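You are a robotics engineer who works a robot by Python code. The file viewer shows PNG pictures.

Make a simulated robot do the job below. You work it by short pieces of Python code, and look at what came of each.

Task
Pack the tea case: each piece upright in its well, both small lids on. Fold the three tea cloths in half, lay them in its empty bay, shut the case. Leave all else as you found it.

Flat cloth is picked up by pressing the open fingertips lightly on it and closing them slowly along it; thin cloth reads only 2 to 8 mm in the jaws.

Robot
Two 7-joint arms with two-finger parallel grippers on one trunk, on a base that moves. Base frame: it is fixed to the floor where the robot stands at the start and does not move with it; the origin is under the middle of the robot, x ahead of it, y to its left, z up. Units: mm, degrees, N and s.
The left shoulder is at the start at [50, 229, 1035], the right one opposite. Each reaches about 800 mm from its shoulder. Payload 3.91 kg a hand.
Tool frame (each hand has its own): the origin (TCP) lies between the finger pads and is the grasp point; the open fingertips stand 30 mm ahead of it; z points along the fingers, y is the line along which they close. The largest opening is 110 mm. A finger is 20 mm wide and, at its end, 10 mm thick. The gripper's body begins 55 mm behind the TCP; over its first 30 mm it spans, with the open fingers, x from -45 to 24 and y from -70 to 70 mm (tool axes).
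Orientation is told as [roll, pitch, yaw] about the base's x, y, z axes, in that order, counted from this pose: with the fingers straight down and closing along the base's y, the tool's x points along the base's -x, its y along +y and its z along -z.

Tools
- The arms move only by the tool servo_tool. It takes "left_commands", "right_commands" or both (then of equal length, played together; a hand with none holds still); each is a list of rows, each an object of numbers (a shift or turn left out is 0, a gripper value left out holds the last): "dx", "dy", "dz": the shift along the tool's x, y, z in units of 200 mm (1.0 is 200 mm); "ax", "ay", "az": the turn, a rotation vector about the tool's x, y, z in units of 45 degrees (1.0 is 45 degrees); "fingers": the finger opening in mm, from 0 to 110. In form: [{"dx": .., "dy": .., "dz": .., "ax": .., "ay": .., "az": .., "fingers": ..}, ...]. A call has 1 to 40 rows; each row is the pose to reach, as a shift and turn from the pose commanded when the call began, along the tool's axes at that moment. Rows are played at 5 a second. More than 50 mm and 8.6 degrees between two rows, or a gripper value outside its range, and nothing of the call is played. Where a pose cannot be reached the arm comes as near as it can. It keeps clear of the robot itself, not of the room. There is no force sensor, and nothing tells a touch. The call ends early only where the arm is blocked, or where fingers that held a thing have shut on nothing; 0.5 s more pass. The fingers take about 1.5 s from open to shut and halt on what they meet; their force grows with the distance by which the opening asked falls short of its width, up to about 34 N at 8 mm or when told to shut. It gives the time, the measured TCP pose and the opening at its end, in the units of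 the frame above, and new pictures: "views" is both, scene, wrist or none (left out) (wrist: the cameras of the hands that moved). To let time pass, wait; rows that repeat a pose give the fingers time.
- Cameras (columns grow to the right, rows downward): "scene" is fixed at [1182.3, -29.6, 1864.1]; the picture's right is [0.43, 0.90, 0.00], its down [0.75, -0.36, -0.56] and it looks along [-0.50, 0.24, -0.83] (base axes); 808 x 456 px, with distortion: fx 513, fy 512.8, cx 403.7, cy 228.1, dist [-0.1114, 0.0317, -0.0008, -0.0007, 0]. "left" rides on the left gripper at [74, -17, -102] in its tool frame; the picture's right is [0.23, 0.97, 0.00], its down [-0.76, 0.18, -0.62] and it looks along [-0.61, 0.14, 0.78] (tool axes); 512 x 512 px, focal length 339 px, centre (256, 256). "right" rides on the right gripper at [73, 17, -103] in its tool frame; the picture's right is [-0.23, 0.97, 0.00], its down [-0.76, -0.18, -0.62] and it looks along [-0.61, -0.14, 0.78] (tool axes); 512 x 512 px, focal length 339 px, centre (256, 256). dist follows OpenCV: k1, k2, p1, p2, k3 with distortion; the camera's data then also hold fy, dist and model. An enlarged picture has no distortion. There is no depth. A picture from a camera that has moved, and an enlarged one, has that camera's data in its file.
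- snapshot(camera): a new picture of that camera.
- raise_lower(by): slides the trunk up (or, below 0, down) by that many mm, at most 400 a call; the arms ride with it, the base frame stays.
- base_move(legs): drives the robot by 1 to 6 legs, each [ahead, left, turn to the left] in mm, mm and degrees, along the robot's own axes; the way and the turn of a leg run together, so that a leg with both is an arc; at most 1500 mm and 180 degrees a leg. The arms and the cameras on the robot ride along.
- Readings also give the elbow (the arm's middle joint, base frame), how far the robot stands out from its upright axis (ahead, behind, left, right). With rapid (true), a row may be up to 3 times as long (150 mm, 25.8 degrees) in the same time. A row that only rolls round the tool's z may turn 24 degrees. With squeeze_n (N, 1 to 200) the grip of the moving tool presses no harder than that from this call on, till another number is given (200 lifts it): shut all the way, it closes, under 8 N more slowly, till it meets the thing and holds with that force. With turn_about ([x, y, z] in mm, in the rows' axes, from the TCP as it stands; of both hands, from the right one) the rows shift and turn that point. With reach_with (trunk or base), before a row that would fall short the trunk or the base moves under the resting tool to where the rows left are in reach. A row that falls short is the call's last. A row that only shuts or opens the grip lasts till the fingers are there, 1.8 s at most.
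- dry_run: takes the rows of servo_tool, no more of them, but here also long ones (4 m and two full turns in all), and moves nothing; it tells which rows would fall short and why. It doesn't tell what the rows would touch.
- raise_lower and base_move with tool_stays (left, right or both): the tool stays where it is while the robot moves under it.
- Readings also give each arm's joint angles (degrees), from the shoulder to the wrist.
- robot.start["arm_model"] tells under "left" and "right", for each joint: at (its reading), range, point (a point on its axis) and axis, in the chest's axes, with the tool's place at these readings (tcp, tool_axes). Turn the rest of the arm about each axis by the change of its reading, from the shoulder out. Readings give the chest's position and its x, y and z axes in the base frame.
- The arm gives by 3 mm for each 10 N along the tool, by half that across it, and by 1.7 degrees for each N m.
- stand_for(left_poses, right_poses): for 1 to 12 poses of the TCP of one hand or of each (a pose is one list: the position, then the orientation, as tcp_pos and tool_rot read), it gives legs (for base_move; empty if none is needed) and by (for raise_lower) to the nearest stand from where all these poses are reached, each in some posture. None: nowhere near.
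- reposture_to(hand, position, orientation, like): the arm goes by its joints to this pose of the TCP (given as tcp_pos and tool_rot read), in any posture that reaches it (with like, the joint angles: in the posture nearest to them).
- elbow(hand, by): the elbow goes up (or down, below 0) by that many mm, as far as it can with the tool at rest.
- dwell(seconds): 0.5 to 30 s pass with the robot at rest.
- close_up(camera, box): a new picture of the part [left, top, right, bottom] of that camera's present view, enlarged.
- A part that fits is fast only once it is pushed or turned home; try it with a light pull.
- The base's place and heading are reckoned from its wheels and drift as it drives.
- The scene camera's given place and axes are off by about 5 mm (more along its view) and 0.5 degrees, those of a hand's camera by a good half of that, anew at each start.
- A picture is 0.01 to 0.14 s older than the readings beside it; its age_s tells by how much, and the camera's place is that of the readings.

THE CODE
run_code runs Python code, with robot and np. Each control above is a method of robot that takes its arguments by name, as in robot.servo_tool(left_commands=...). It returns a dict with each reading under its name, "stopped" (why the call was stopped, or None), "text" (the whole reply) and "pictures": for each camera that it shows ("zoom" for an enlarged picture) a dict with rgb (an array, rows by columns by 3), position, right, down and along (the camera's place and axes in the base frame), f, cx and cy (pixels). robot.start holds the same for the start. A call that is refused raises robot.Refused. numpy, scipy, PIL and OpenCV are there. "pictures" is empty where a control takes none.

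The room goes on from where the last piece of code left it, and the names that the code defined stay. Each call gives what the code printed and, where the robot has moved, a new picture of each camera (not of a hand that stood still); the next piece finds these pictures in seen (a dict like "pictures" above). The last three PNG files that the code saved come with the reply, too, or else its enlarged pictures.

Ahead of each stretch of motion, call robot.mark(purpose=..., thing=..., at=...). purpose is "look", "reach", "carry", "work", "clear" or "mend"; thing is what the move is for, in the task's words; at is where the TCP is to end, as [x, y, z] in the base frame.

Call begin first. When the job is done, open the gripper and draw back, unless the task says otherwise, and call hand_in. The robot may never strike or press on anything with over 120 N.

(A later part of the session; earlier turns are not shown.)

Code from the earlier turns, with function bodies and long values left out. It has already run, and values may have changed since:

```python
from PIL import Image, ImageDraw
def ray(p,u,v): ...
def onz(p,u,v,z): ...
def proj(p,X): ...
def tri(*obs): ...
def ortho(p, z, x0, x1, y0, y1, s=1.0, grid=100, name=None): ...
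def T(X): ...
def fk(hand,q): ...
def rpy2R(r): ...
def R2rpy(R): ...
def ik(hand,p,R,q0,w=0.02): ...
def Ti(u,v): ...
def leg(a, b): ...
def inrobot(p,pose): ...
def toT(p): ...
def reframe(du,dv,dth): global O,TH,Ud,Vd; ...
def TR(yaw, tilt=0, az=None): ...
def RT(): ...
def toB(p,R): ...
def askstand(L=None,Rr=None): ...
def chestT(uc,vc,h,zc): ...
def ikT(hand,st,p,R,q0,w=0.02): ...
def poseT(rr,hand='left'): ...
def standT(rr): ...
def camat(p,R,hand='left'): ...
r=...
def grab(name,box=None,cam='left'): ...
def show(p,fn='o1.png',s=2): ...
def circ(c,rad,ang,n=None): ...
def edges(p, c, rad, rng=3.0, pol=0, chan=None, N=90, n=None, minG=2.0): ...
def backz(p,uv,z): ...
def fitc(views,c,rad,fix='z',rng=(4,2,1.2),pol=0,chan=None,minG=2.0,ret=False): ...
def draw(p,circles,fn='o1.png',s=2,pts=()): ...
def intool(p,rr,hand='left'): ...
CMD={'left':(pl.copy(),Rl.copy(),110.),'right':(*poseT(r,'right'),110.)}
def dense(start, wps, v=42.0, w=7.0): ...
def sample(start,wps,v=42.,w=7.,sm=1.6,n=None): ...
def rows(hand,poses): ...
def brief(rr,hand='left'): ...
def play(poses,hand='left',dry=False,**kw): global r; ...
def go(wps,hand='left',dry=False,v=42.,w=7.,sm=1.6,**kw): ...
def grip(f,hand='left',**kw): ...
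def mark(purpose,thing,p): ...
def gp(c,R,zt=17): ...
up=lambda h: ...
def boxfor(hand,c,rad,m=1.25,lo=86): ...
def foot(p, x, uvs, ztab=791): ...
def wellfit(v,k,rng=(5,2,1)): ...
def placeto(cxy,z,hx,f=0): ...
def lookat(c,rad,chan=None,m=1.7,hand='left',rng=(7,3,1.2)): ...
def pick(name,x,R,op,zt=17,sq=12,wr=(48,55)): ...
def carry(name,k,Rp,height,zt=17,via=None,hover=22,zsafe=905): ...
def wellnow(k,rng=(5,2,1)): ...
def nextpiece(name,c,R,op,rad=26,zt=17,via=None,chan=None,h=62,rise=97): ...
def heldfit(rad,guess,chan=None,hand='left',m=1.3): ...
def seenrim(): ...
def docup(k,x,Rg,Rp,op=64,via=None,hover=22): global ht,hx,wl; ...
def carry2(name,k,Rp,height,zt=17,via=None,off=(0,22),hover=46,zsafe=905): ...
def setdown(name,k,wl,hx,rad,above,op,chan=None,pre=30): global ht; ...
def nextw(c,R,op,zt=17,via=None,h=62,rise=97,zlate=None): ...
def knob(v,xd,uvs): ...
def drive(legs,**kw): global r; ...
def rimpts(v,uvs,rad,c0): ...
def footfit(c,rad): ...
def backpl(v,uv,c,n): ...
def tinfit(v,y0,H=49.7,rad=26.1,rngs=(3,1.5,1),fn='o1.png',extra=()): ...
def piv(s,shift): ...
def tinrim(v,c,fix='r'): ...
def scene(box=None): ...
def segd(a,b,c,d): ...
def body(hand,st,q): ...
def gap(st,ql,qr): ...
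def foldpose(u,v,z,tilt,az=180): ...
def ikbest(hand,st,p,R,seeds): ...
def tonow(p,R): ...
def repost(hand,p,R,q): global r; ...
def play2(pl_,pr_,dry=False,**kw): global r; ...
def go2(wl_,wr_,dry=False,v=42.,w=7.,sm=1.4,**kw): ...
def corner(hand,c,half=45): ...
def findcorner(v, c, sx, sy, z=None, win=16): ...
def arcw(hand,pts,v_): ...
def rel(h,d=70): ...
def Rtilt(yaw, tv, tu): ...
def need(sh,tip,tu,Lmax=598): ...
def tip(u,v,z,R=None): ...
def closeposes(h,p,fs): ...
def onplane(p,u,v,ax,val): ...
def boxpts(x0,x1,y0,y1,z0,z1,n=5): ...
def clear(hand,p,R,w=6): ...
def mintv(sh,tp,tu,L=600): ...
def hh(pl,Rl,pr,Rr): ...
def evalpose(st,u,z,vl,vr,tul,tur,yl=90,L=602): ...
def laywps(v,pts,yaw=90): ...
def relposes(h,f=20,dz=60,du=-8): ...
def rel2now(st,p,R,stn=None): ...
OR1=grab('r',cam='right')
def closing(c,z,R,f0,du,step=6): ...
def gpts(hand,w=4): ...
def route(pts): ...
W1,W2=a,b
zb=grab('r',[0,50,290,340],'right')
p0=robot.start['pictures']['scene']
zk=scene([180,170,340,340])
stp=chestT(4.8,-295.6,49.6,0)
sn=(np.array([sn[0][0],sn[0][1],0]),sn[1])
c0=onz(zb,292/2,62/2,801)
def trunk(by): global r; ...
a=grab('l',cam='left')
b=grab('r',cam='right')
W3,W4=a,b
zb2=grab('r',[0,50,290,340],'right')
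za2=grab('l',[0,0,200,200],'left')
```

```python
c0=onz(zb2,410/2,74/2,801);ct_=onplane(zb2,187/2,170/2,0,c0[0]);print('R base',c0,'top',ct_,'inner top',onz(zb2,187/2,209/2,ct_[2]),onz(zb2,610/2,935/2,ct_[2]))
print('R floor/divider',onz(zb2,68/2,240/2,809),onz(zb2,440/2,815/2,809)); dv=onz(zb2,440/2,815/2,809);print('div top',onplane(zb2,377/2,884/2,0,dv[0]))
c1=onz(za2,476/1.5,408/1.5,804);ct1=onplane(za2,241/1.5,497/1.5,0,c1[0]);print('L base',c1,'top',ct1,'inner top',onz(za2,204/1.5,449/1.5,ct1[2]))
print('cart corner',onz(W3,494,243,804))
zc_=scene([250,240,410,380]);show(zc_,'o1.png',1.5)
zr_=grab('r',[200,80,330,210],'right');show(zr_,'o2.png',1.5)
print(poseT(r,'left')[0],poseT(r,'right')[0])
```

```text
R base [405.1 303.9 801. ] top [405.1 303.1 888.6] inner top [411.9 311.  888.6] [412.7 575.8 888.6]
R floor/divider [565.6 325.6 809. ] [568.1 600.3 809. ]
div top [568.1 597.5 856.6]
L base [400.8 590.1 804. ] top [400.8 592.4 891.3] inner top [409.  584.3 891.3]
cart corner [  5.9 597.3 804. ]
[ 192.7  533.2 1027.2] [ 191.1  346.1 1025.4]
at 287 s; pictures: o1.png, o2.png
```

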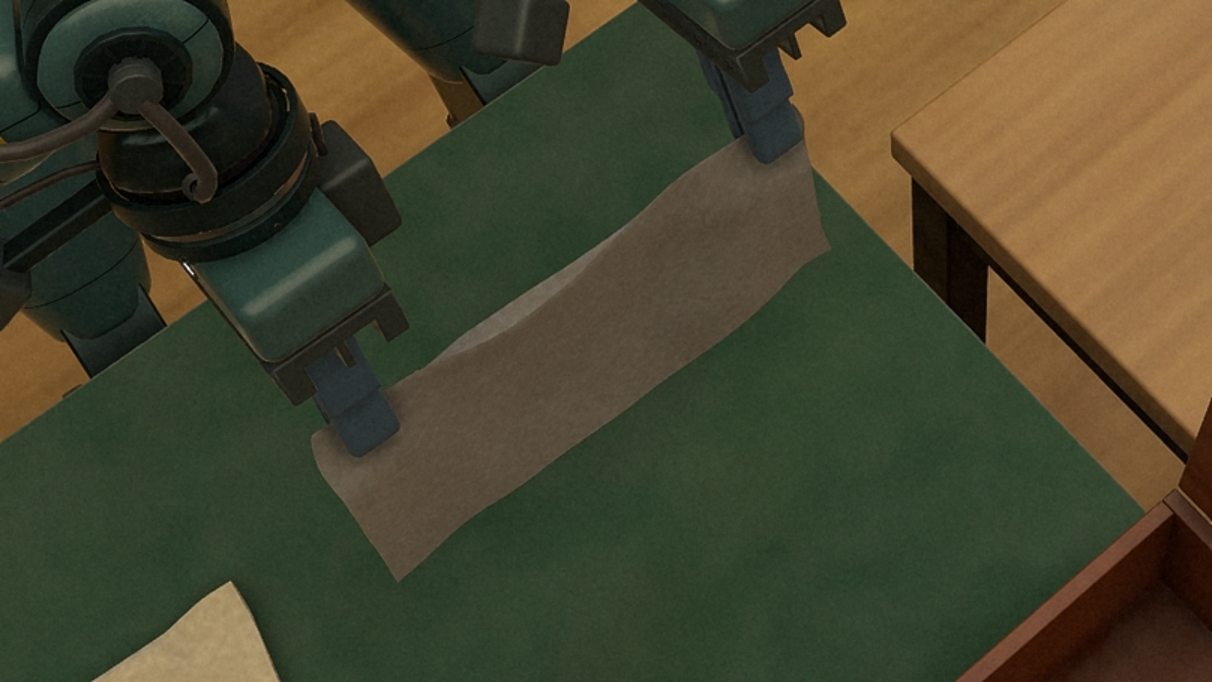

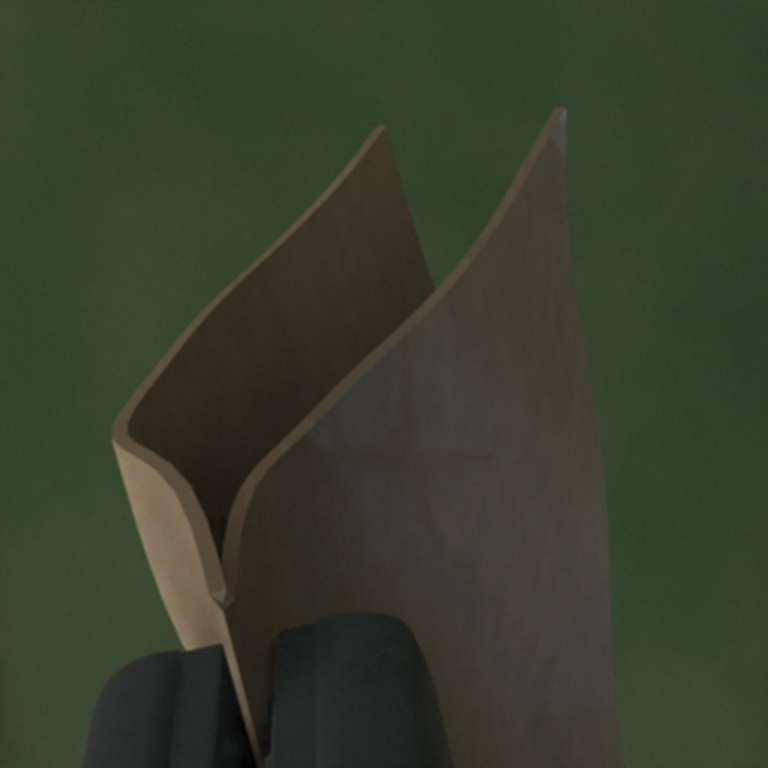

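```python
mark('carry','grey tea cloth',CMD['left'][0])
r=robot.raise_lower(by=-62,tool_stays='both');brief(r);brief(r,'right')
ENV={'left':((405,412),(303,604),(790,889)),'front':((405,850),(303,311),(790,889)),'back':((405,850),(584,594),(790,891)),'div':((562,570),(311,590),(790,858)),'wells':((570,850),(311,590),(790,878)),'floor':((412,562),(311,590),(790,810))}
def baywps(hand,pts,v):
    du,dz=(-3,3) if hand=='left' else (0,0);out=[]
    for u,z,t,sp in pts:
        R=TR(90,t,0);out.append((tip(u+du,v,z+dz,R),R,0,sp))
    return out
IN=[(380,1003,34,40),(490,1003,52,36),(524,975,58,26),(530,935,61,20)]
LAY=[(529,903,61,16),(510,890,54,16),(488,878,45,16),(468,866,37,14),(455,855,31,12)]
VL_,VR_=538,350.5
go2(baywps('left',IN+LAY,VL_),baywps('right',IN+LAY,VR_),dry=True,sm=1.2)
for w in baywps('right',IN+LAY,VR_): print(clear('right',w[0],w[1]),end=' ')
print()
for w in baywps('left',IN+LAY,VL_): print(clear('left',w[0]+[3,0,-3],w[1]),ikT('left',standT(r),w[0],w[1],qh_left)[0].round())
```

```text
t=289.1 left tcp [ 192.8  532.6 1028.2] err [ 0.9 -2.9  0.7] 0.5 w 2.4 q [  89.   26.  -67.  102.   76. -108.  160.] elb [  49.  795. 1095.] chest z 1093.0 
t=289.1 right tcp [ 190.7  346.1 1026.2] err [-0.1  0.1  1.5] 0.1 w 2.4 q [  88.   29.  -67.  104.   76. -107.  -20.] elb [  42.   83. 1092.] chest z 1093.0 
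20 every row is in reach
(113, 'left') (108, 'front') (81, 'front') (45, 'front') (17, 'left') (9, 'left') (19, 'left') (13, 'left') (3, 'left') 
(51, 'lid') [ 88.  18. -69.  71.  55. -87. 138.]
(31, 'lid') [ 89.  10. -75.  50.  45. -61. 135.]
(24, 'lid') [ 86.   5. -79.  39.  41. -48. 137.]
(15, 'lid') [ 82.   5. -81.  38.  34. -41. 144.]
(8, 'back') [ 80.   4. -83.  36.  32. -39. 147.]
(7, 'back') [ 80.   6. -81.  40.  38. -45. 140.]
(9, 'lid') [ 80.   6. -78.  41.  46. -53. 133.]
(11, 'lid') [ 81.   5. -76.  39.  52. -60. 128.]
(3, 'left') [ 81.   3. -75.  35.  56. -64. 124.]
at 289 s; pictures: scene
```

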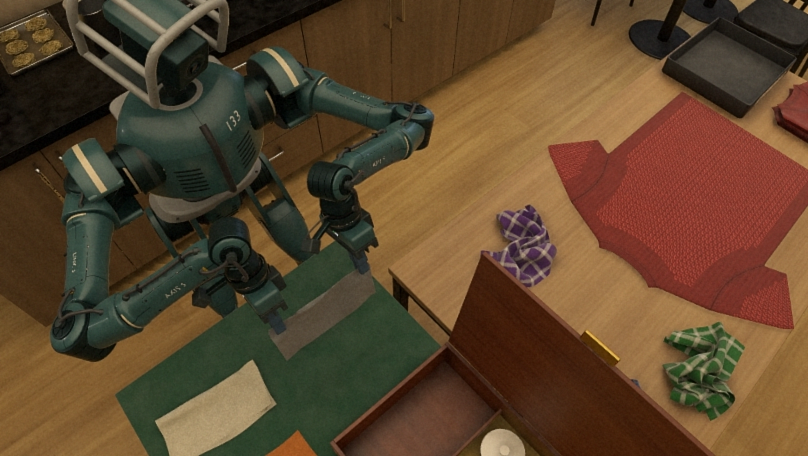

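```python
VL_,VR_=535,347.5
IN=[(380,1005,30,40),(490,1005,47,36),(524,975,53,26),(530,932,56,20)]
LAY=[(529,903,56,16),(510,890,48,16),(488,877,39,16),(468,864,32,14),(451,852,26,12)]
t=go2(baywps('left',IN+LAY,VL_),baywps('right',IN+LAY,VR_),dry=True,sm=1.2)
for w,w2 in zip(baywps('left',IN+LAY,VL_),baywps('right',IN+LAY,VR_)): print(clear('left',w[0]+[3,0,-3],w[1]),clear('right',w2[0],w2[1]),ikT('left',standT(r),w[0],w[1],qh_left)[0].round()[3],ikT('right',standT(r),w2[0],w2[1],qh_right)[0].round()[3])
if 'every row' in t:
    mark('carry','grey tea cloth',baywps('left',LAY,VL_)[-1][0])
    go2(baywps('left',IN,VL_),baywps('right',IN,VR_),sm=1.4)
    a=grab('l',cam='left');b=grab('r',cam='right');show(a,'o1.png',1.7);show(b,'o2.png',1.7)
    ps=scene([310,320,550,456]);show(ps,'o3.png',1.5)
```

```text
20 every row is in reach
(53, 'lid') (115, 'left') 66.0 65.0
(36, 'lid') (110, 'front') 42.0 41.0
(28, 'lid') (80, 'front') 30.0 29.0
(19, 'lid') (42, 'front') 30.0 28.0
(13, 'lid') (22, 'front') 28.0 26.0
(13, 'lid') (19, 'left') 30.0 28.0
(13, 'lid') (24, 'left') 27.0 25.0
(14, 'lid') (17, 'left') 26.0 23.0
(3, 'left') (3, 'left') 21.0 19.0
t=292.5 left tcp [502.4 534.3 949.4] err [ 0.3 -0.7 -2.4] 0.6 w 2.4 q [ 83.  -0. -76.  28.  41. -43. 132.] elb [  70.  654. 1062.] chest z 1095.8 
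t=292.5 right tcp [504.6 348.  949. ] err [-0.5  0.5  0.2] 0.2 w 2.4 q [ 83.   1. -77.  28.  42. -42. -48.] elb [  70.  230. 1062.] chest z 1095.8
at 293 s; pictures: scene, right, left, o1.png, o2.png, o3.png
```

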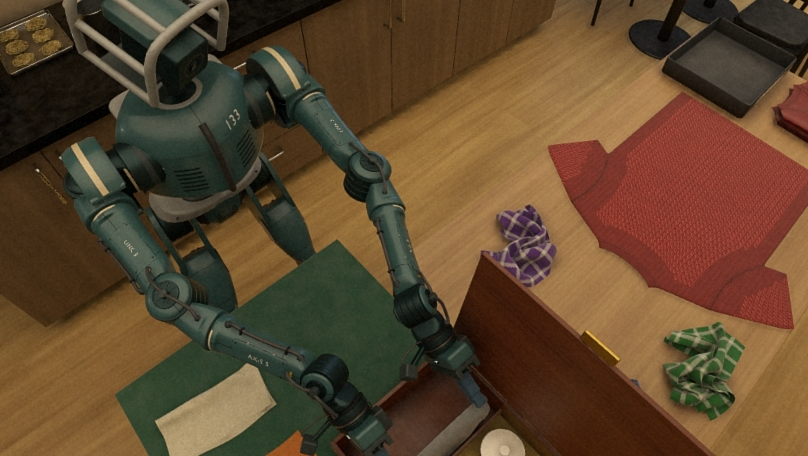

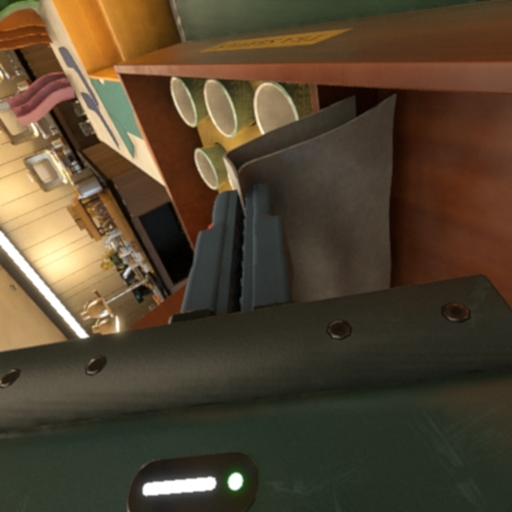

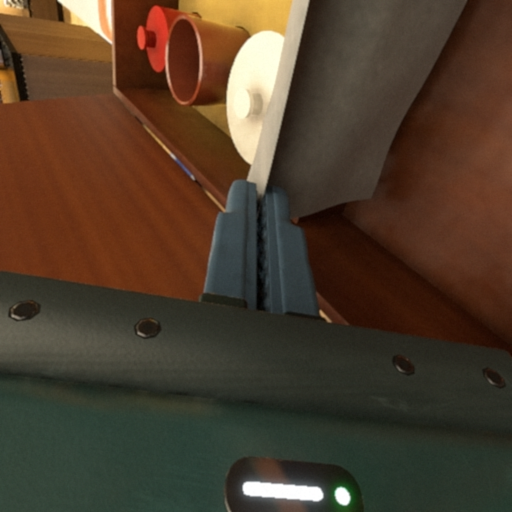

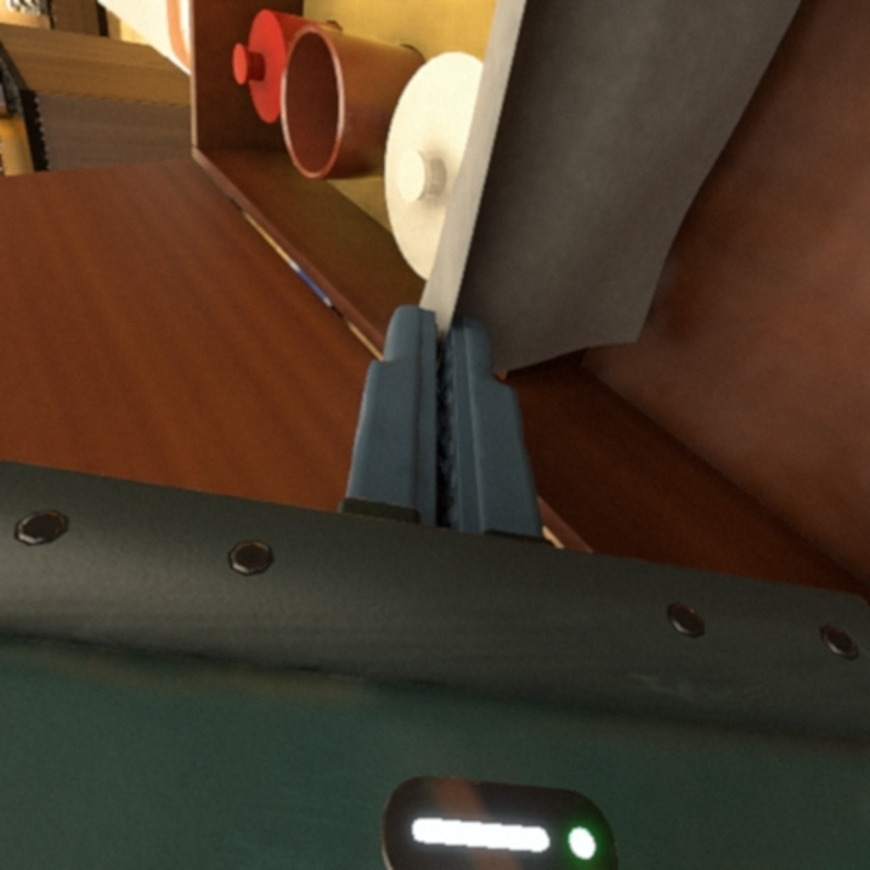

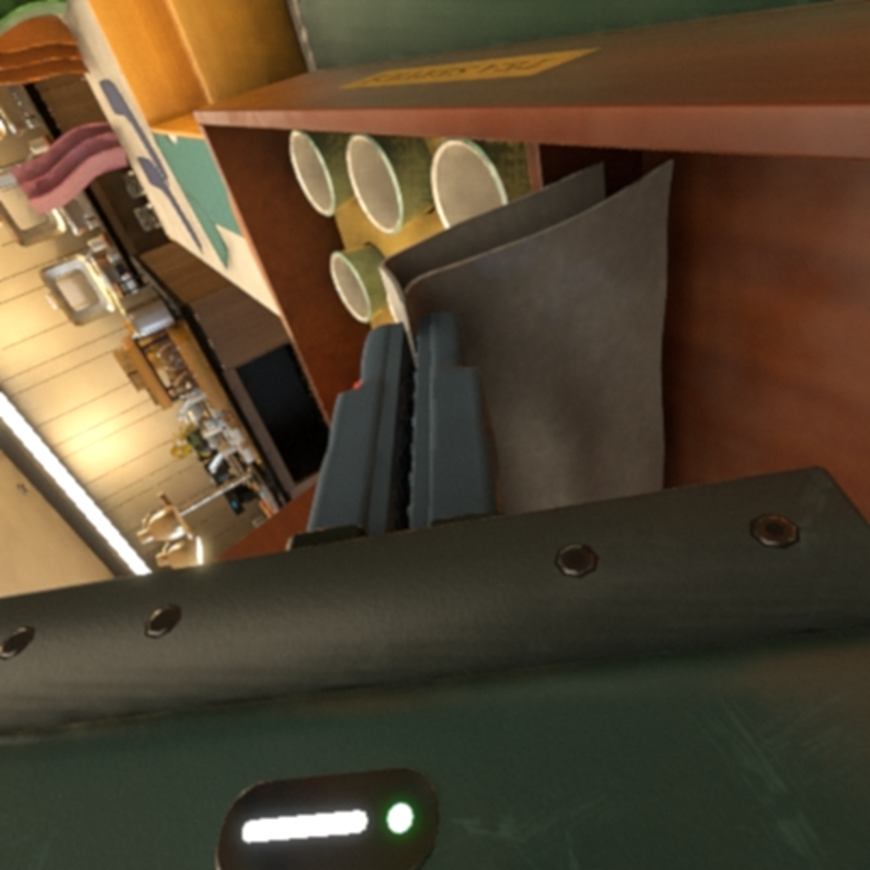

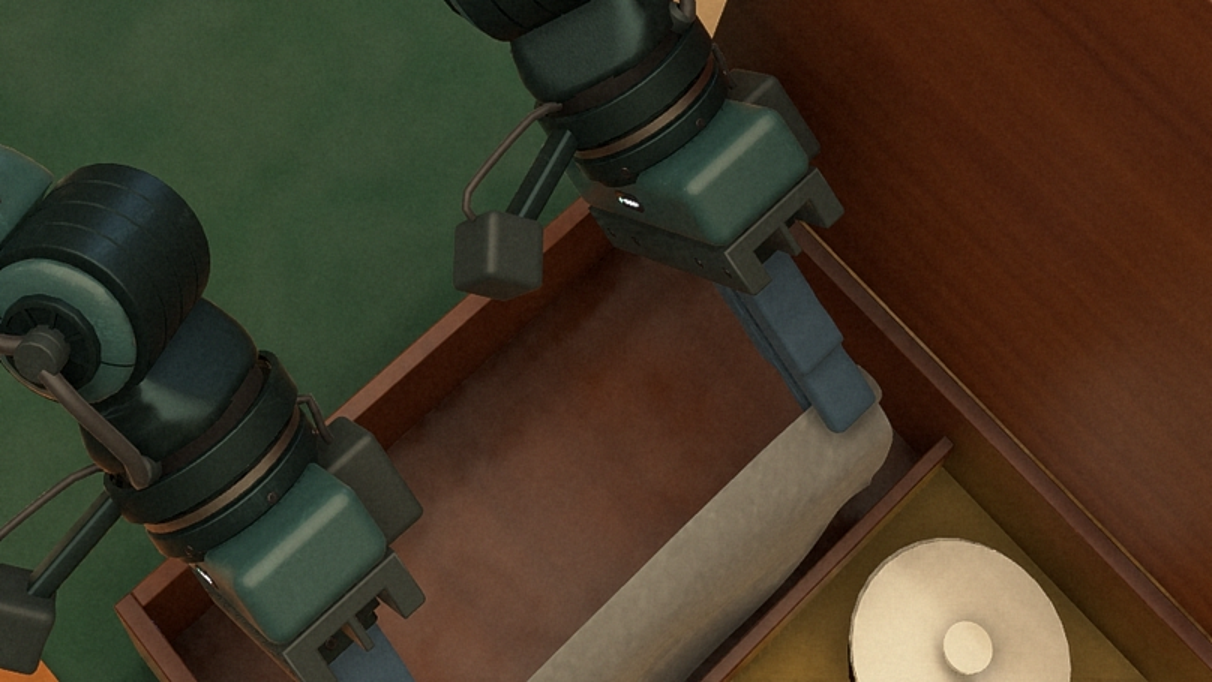

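```python
for v in(325,332,340): print(v,onplane(b,395,95,1,v),onplane(b,355,96,1,v))
for v in(540,550,560): print(v,onplane(a,375,201,1,v))
print('divider top R',onz(b,317,86,857),onz(b,319,110,857),'front wall inner',onz(b,511,91,889),onz(b,120,74,889),'floor',onz(b,378,91,809))
print('L back floor corner',onz(a,342,212,812),'hinge',onz(a,114,90,891))
```

```text
325 [514.6 325.  859.2] [533.  325.  864.4]
332 [529.  332.  840.8] [550.  332.  846.7]
340 [545.5 340.  819.8] [569.4 340.  826.5]
540 [518.3 540.  849.8]
550 [529.9 550.  828.2]
560 [541.5 560.  806.5]
divider top R [567.7 324.5 857. ] [568.3 337.6 857. ] front wall inner [455.6 310.3 889. ] [862.  315.6 889. ] floor [566.7 342.6 809. ]
L back floor corner [559.6 580.1 812. ] hinge [862.3 591.1 891. ]
at 293 s; pictures: none, as the robot has not moved
```

```python
LAY=[(531,903,56,16),(511,890,48,16),(489,877,39,16),(469,864,32,14),(453,853,26.5,12)]
mark('carry','grey tea cloth',baywps('left',LAY,VL_)[-1][0])
go2(baywps('left',LAY,VL_),baywps('right',LAY,VR_),sm=1.2)
a=grab('l',cam='left');b=grab('r',cam='right');show(a,'o1.png',1.7);show(b,'o2.png',1.7)
ps=scene([310,320,550,456]);show(ps,'o3.png',1.5)
```

```text
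t=295.4 left tcp [436.4 534.  881.3] err [-0.3 -1.  -1.5] 0.6 w 2.4 q [ 82.  -5. -67.  18.  54. -66. 114.] elb [  67.  627. 1062.] chest z 1095.8 
t=295.4 right tcp [439.2 347.7 880.7] err [-0.5  0.2  0.9] 0.2 w 2.4 q [ 82.  -4. -69.  19.  56. -65. -66.] elb [  68.  257. 1062.] chest z 1095.8
at 295 s; pictures: scene, right, left, o1.png, o2.png, o3.png
```

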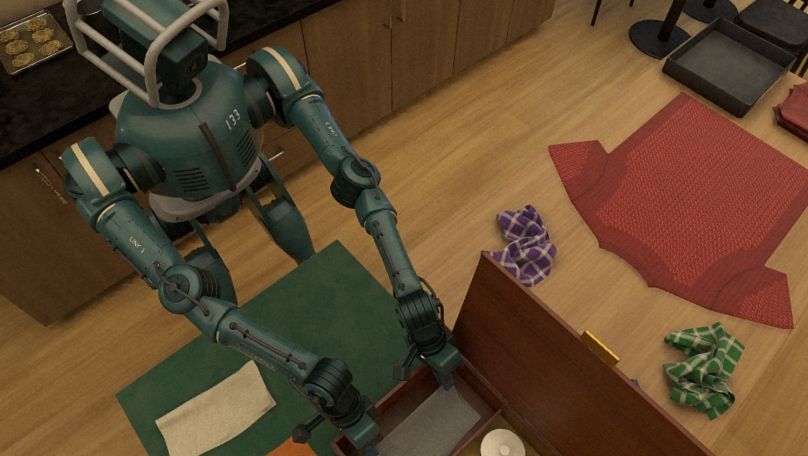

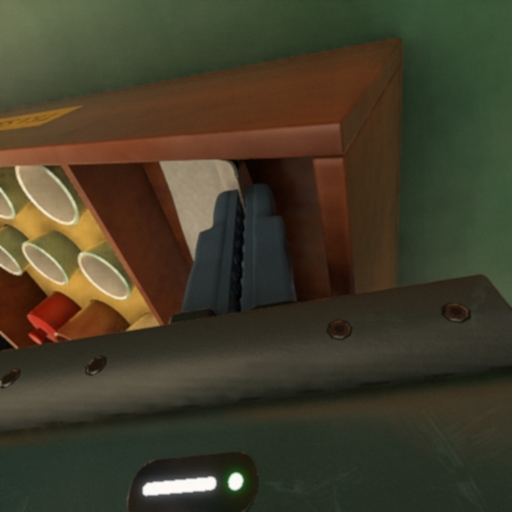

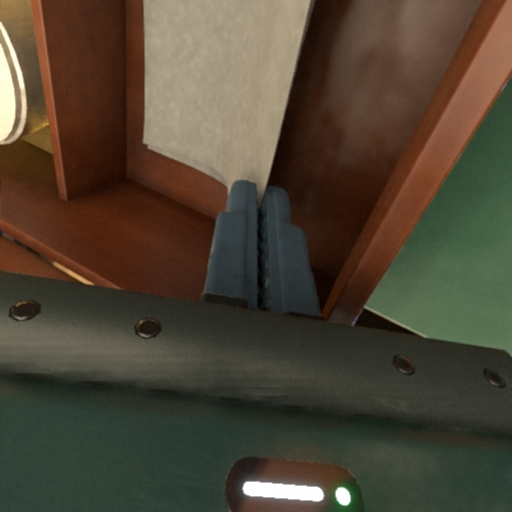

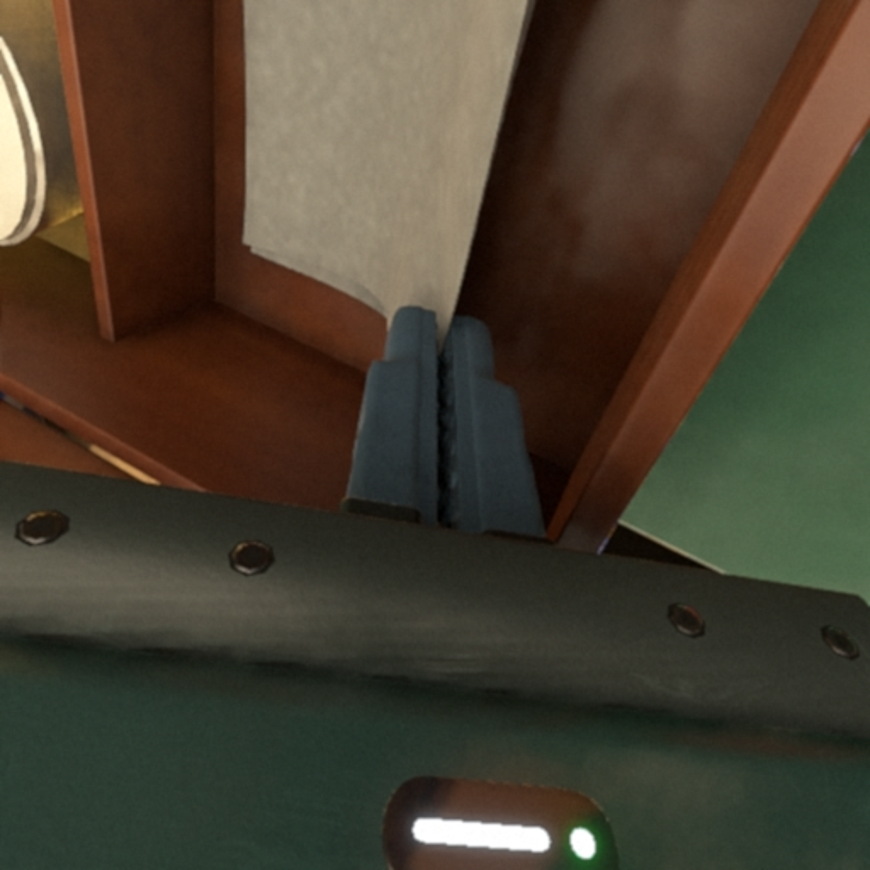

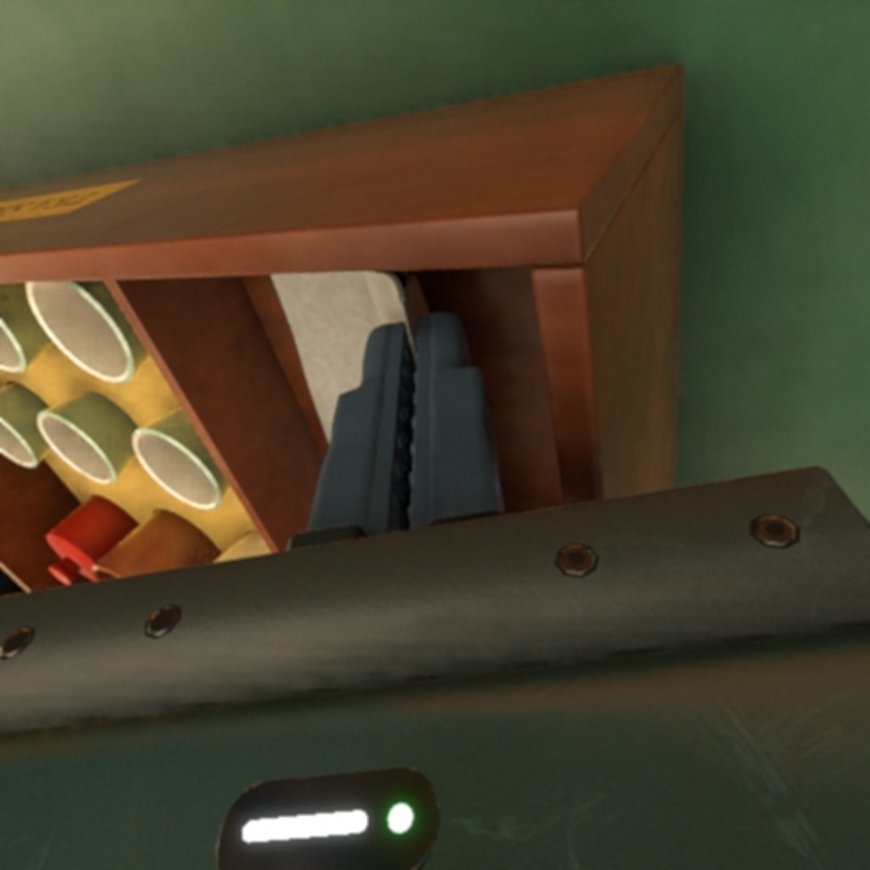

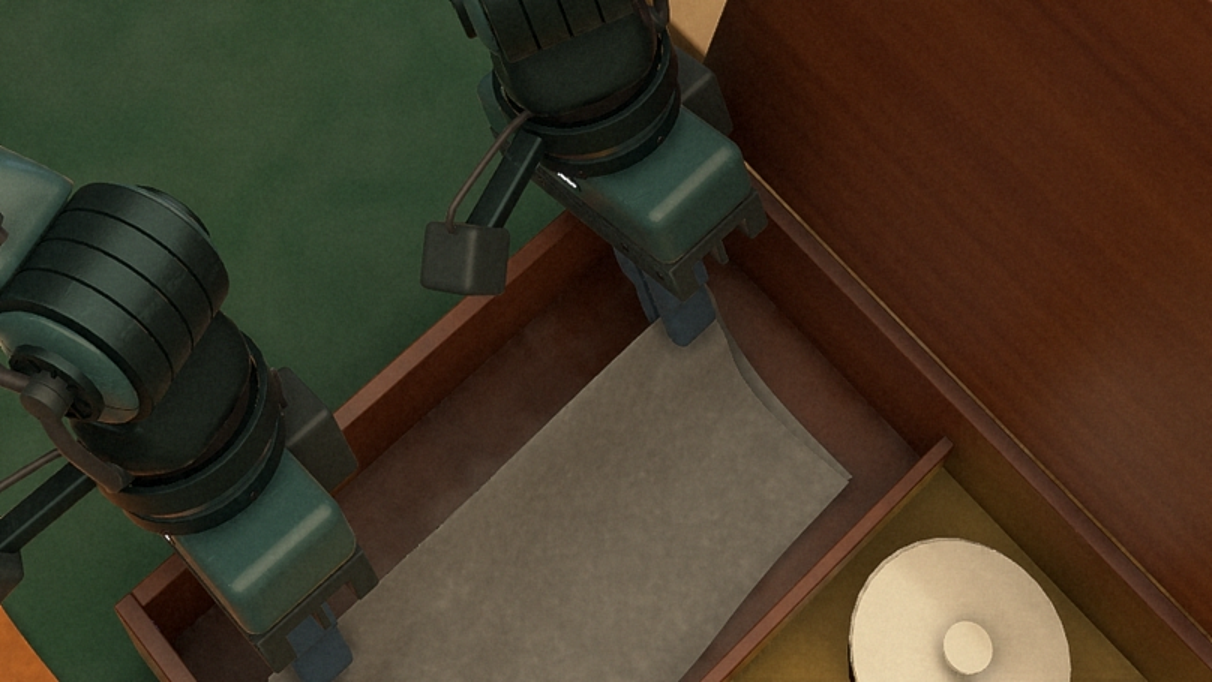

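```python
def bayrelease(h):
    p,R,_=CMD[h];p1=p+np.array([2.5,0,1.2])
    return (p1,R,13)
RB=TR(86)
def outwps(h,tgt,f):
    p,R,_=CMD[h];v=p[1]
    R2=TR(90,22,0)
    return [(p+np.array([2,0,30]),R,15,22),(tip(432,v,925,R2),R2,22,28),(tip(350,v-15,945,TR(89,12,0)),TR(89,12,0),f,40),(tgt,RB,f,42)]
tl,tr_=tip(143,254,900,RB),tip(126,72,900,RB)
s1,s2=bayrelease('left'),bayrelease('right')
wl_,wr_=outwps('left',tl,50),outwps('right',tr_,50)
n=max(len(sample(s1,wl_,42,7,1.4)),len(sample(s2,wr_,42,7,1.4)))
pl_=[s1,s1]+sample(s1,wl_,42,7,1.4,n);pr_=[s2,s2]+sample(s2,wr_,42,7,1.4,n)
ext=lambda ps,u,v:ps+[(tip(u,v,808,RB),RB,50)]
play2(ext(pl_,138,254),ext(pr_,120,72),dry=True)
print(ikT('left',standT(r),tip(138,254,808,RB),RB,qh_left))
```

```text
18 every row is in reach
(array([ 74.7, -23. , -81.9,  51. ,  70.1, -91.9, 158.7]), np.float64(0.0), np.float64(0.0), array([  31. ,  535.1, 1025.1]))
at 295 s; pictures: scene
```

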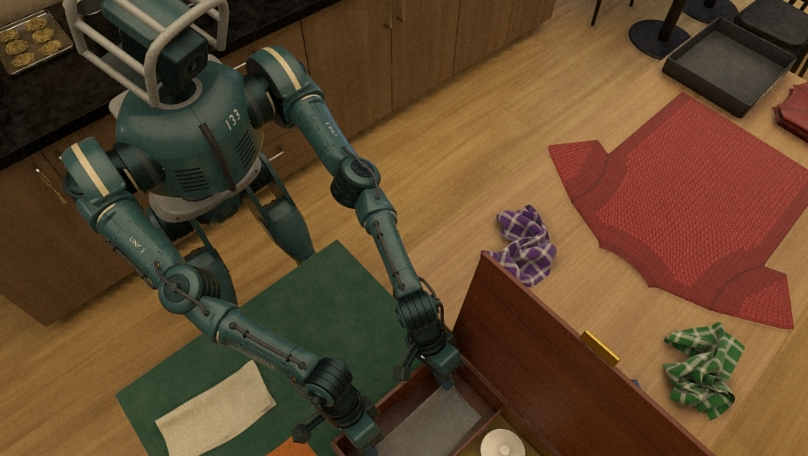

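```python
n=max(len(sample(s1,wl_[:3],42,7,1.2)),len(sample(s2,wr_[:3],42,7,1.2)))
pl_=[s1,s1]+sample(s1,wl_[:3],42,7,1.2,n);pr_=[s2,s2]+sample(s2,wr_[:3],42,7,1.2,n)
mark('clear','grey tea cloth',pl_[-1][0])
play2(pl_,pr_)
a=grab('l',cam='left');b=grab('r',cam='right');show(a,'o1.png',1.5);show(b,'o2.png',1.5)
ps=scene([310,320,550,456]);show(ps,'o3.png',1.5)
```

```text
t=297.6 left tcp [344.5 518.5 973. ] err [ 0.7 -1.5 -1.3] 0.4 w 50.1 q [ 88.   7. -70.  50.  68. -95. 129.] elb [  72.  695. 1091.] chest z 1095.0 
t=297.6 right tcp [344.1 332.2 975.3] err [ 0.3 -0.3  1. ] 0.3 w 50.1 q [ 87.  14. -69.  56.  68. -96. -51.] elb [  68.  162. 1088.] chest z 1095.0
at 298 s; pictures: scene, right, left, o1.png, o2.png, o3.png
```

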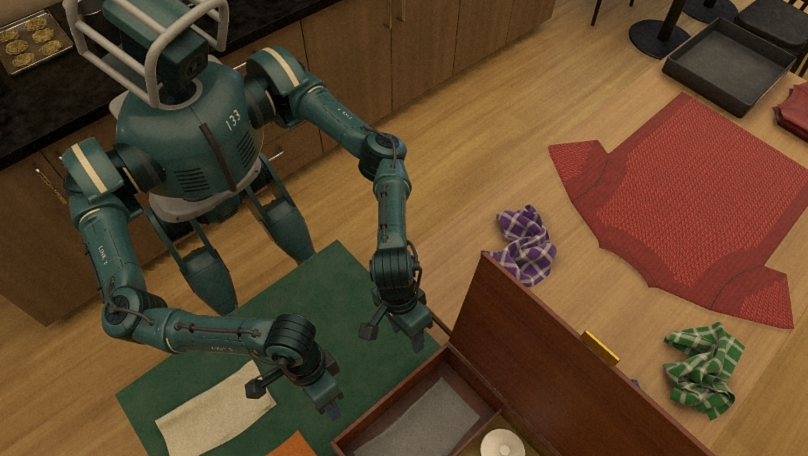

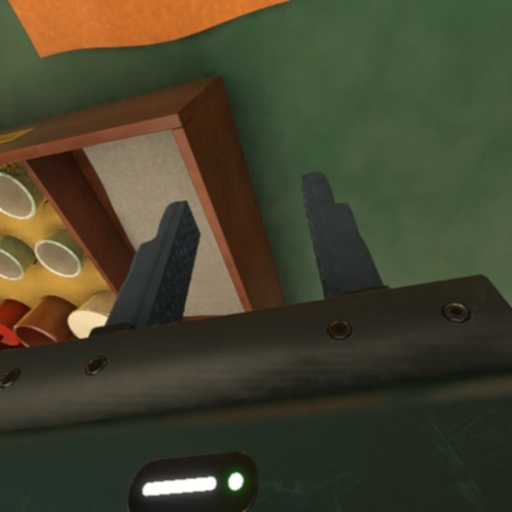

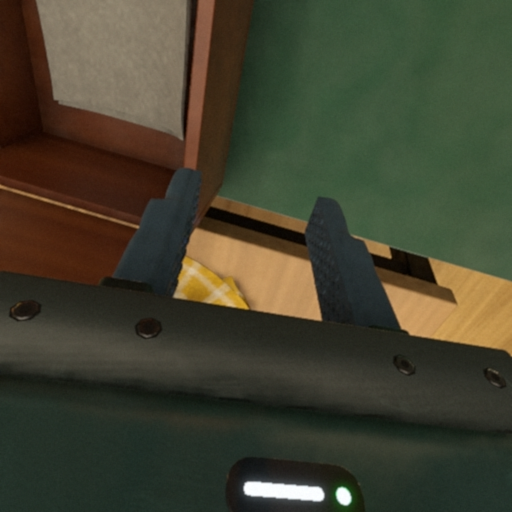

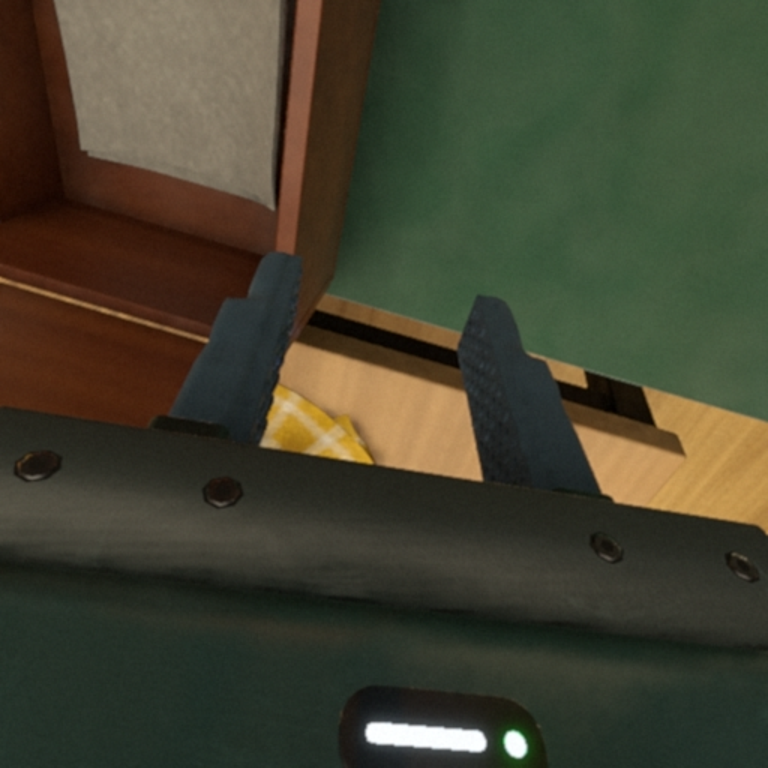

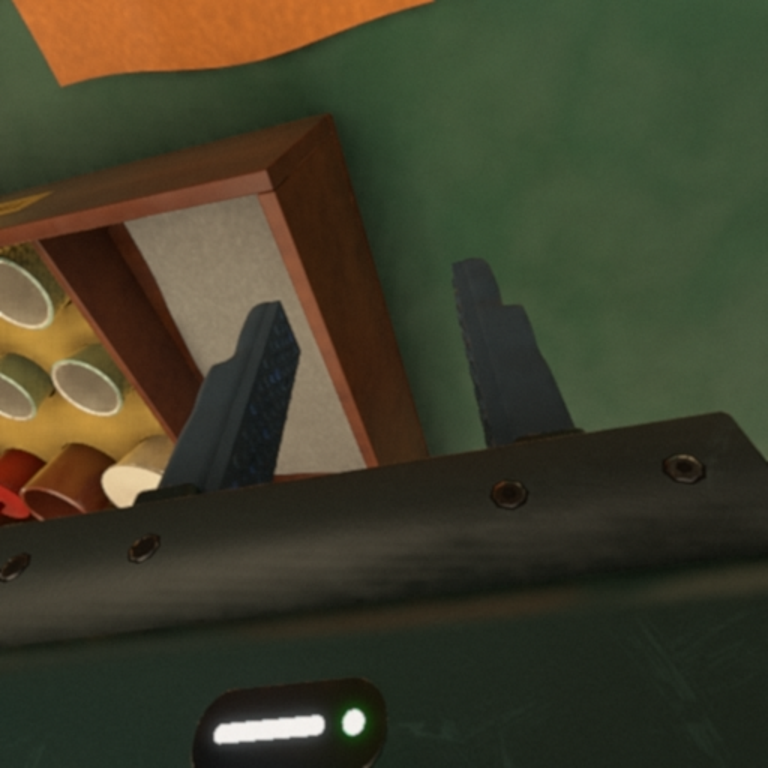

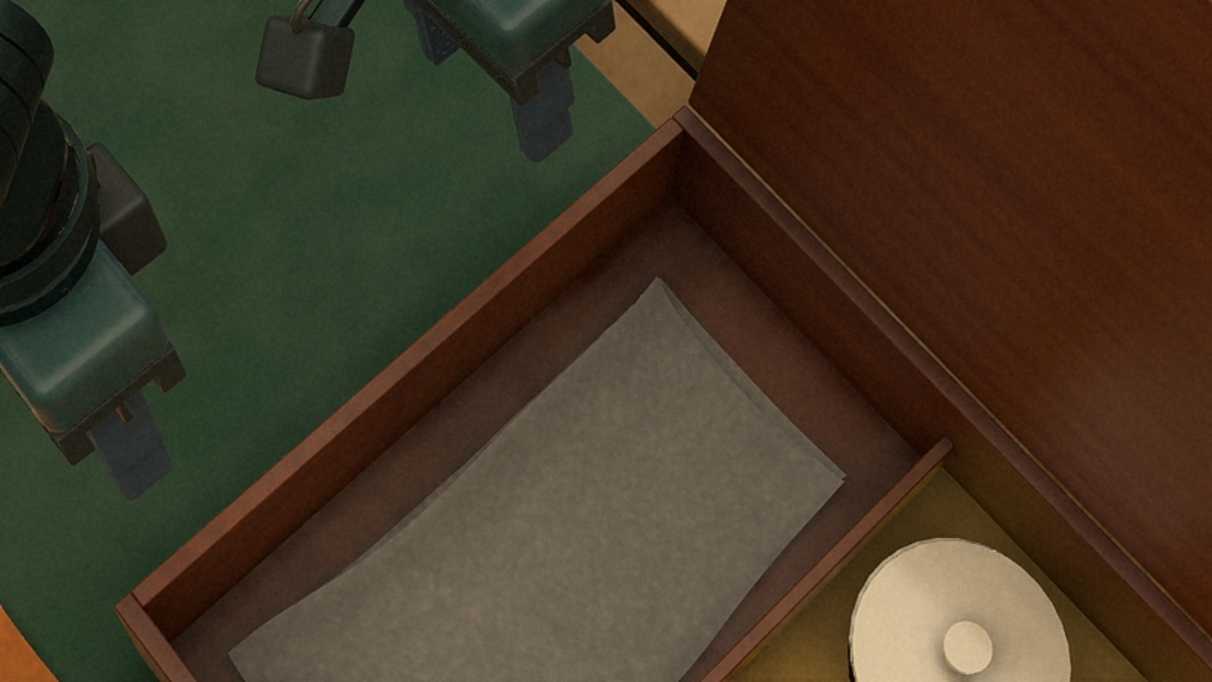

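```python
tl,tr_=tip(138,256,872,RB),tip(120,74,872,RB)
wl_=[(tl,RB,50)];wr_=[(tr_,RB,50)]
t=go2(wl_,wr_,dry=True)
if 'every row' in t:
    mark('reach','beige tea cloth',tl)
    go2(wl_,wr_)
    hl=grab('l',[100,20,412,332],'left');hr=grab('r',[70,20,382,332],'right')
    show(hl,'o1.png',2);show(hr,'o2.png',2)
    A=ortho(hl,810,70,280,0,310,3,20);B=ortho(hr,808,70,280,0,310,3,20)
    I=Image.new('RGB',(A.width*2,A.height));I.paste(A,(0,0));I.paste(B,(A.width,0));I.save('o3.png')
```

```text
10 every row is in reach
t=300.1 left tcp [138.7 253.6 900.6] err [ 0.7 -2.4 -1.4] 0.5 w 50.1 q [ 81. -24. -77.  52.  73. -98. 159.] elb [  36.  532. 1056.] chest z 1095.2 
t=300.1 right tcp [119.7  73.7 903.2] err [-0.3 -0.3  1.2] 0.1 w 50.1 q [ 64.  73. -60. 109.  85. -97. -52.] elb [-138.  -76. 1057.] chest z 1095.2
at 300 s; pictures: scene, right, left, o1.png, o2.png, o3.png
```

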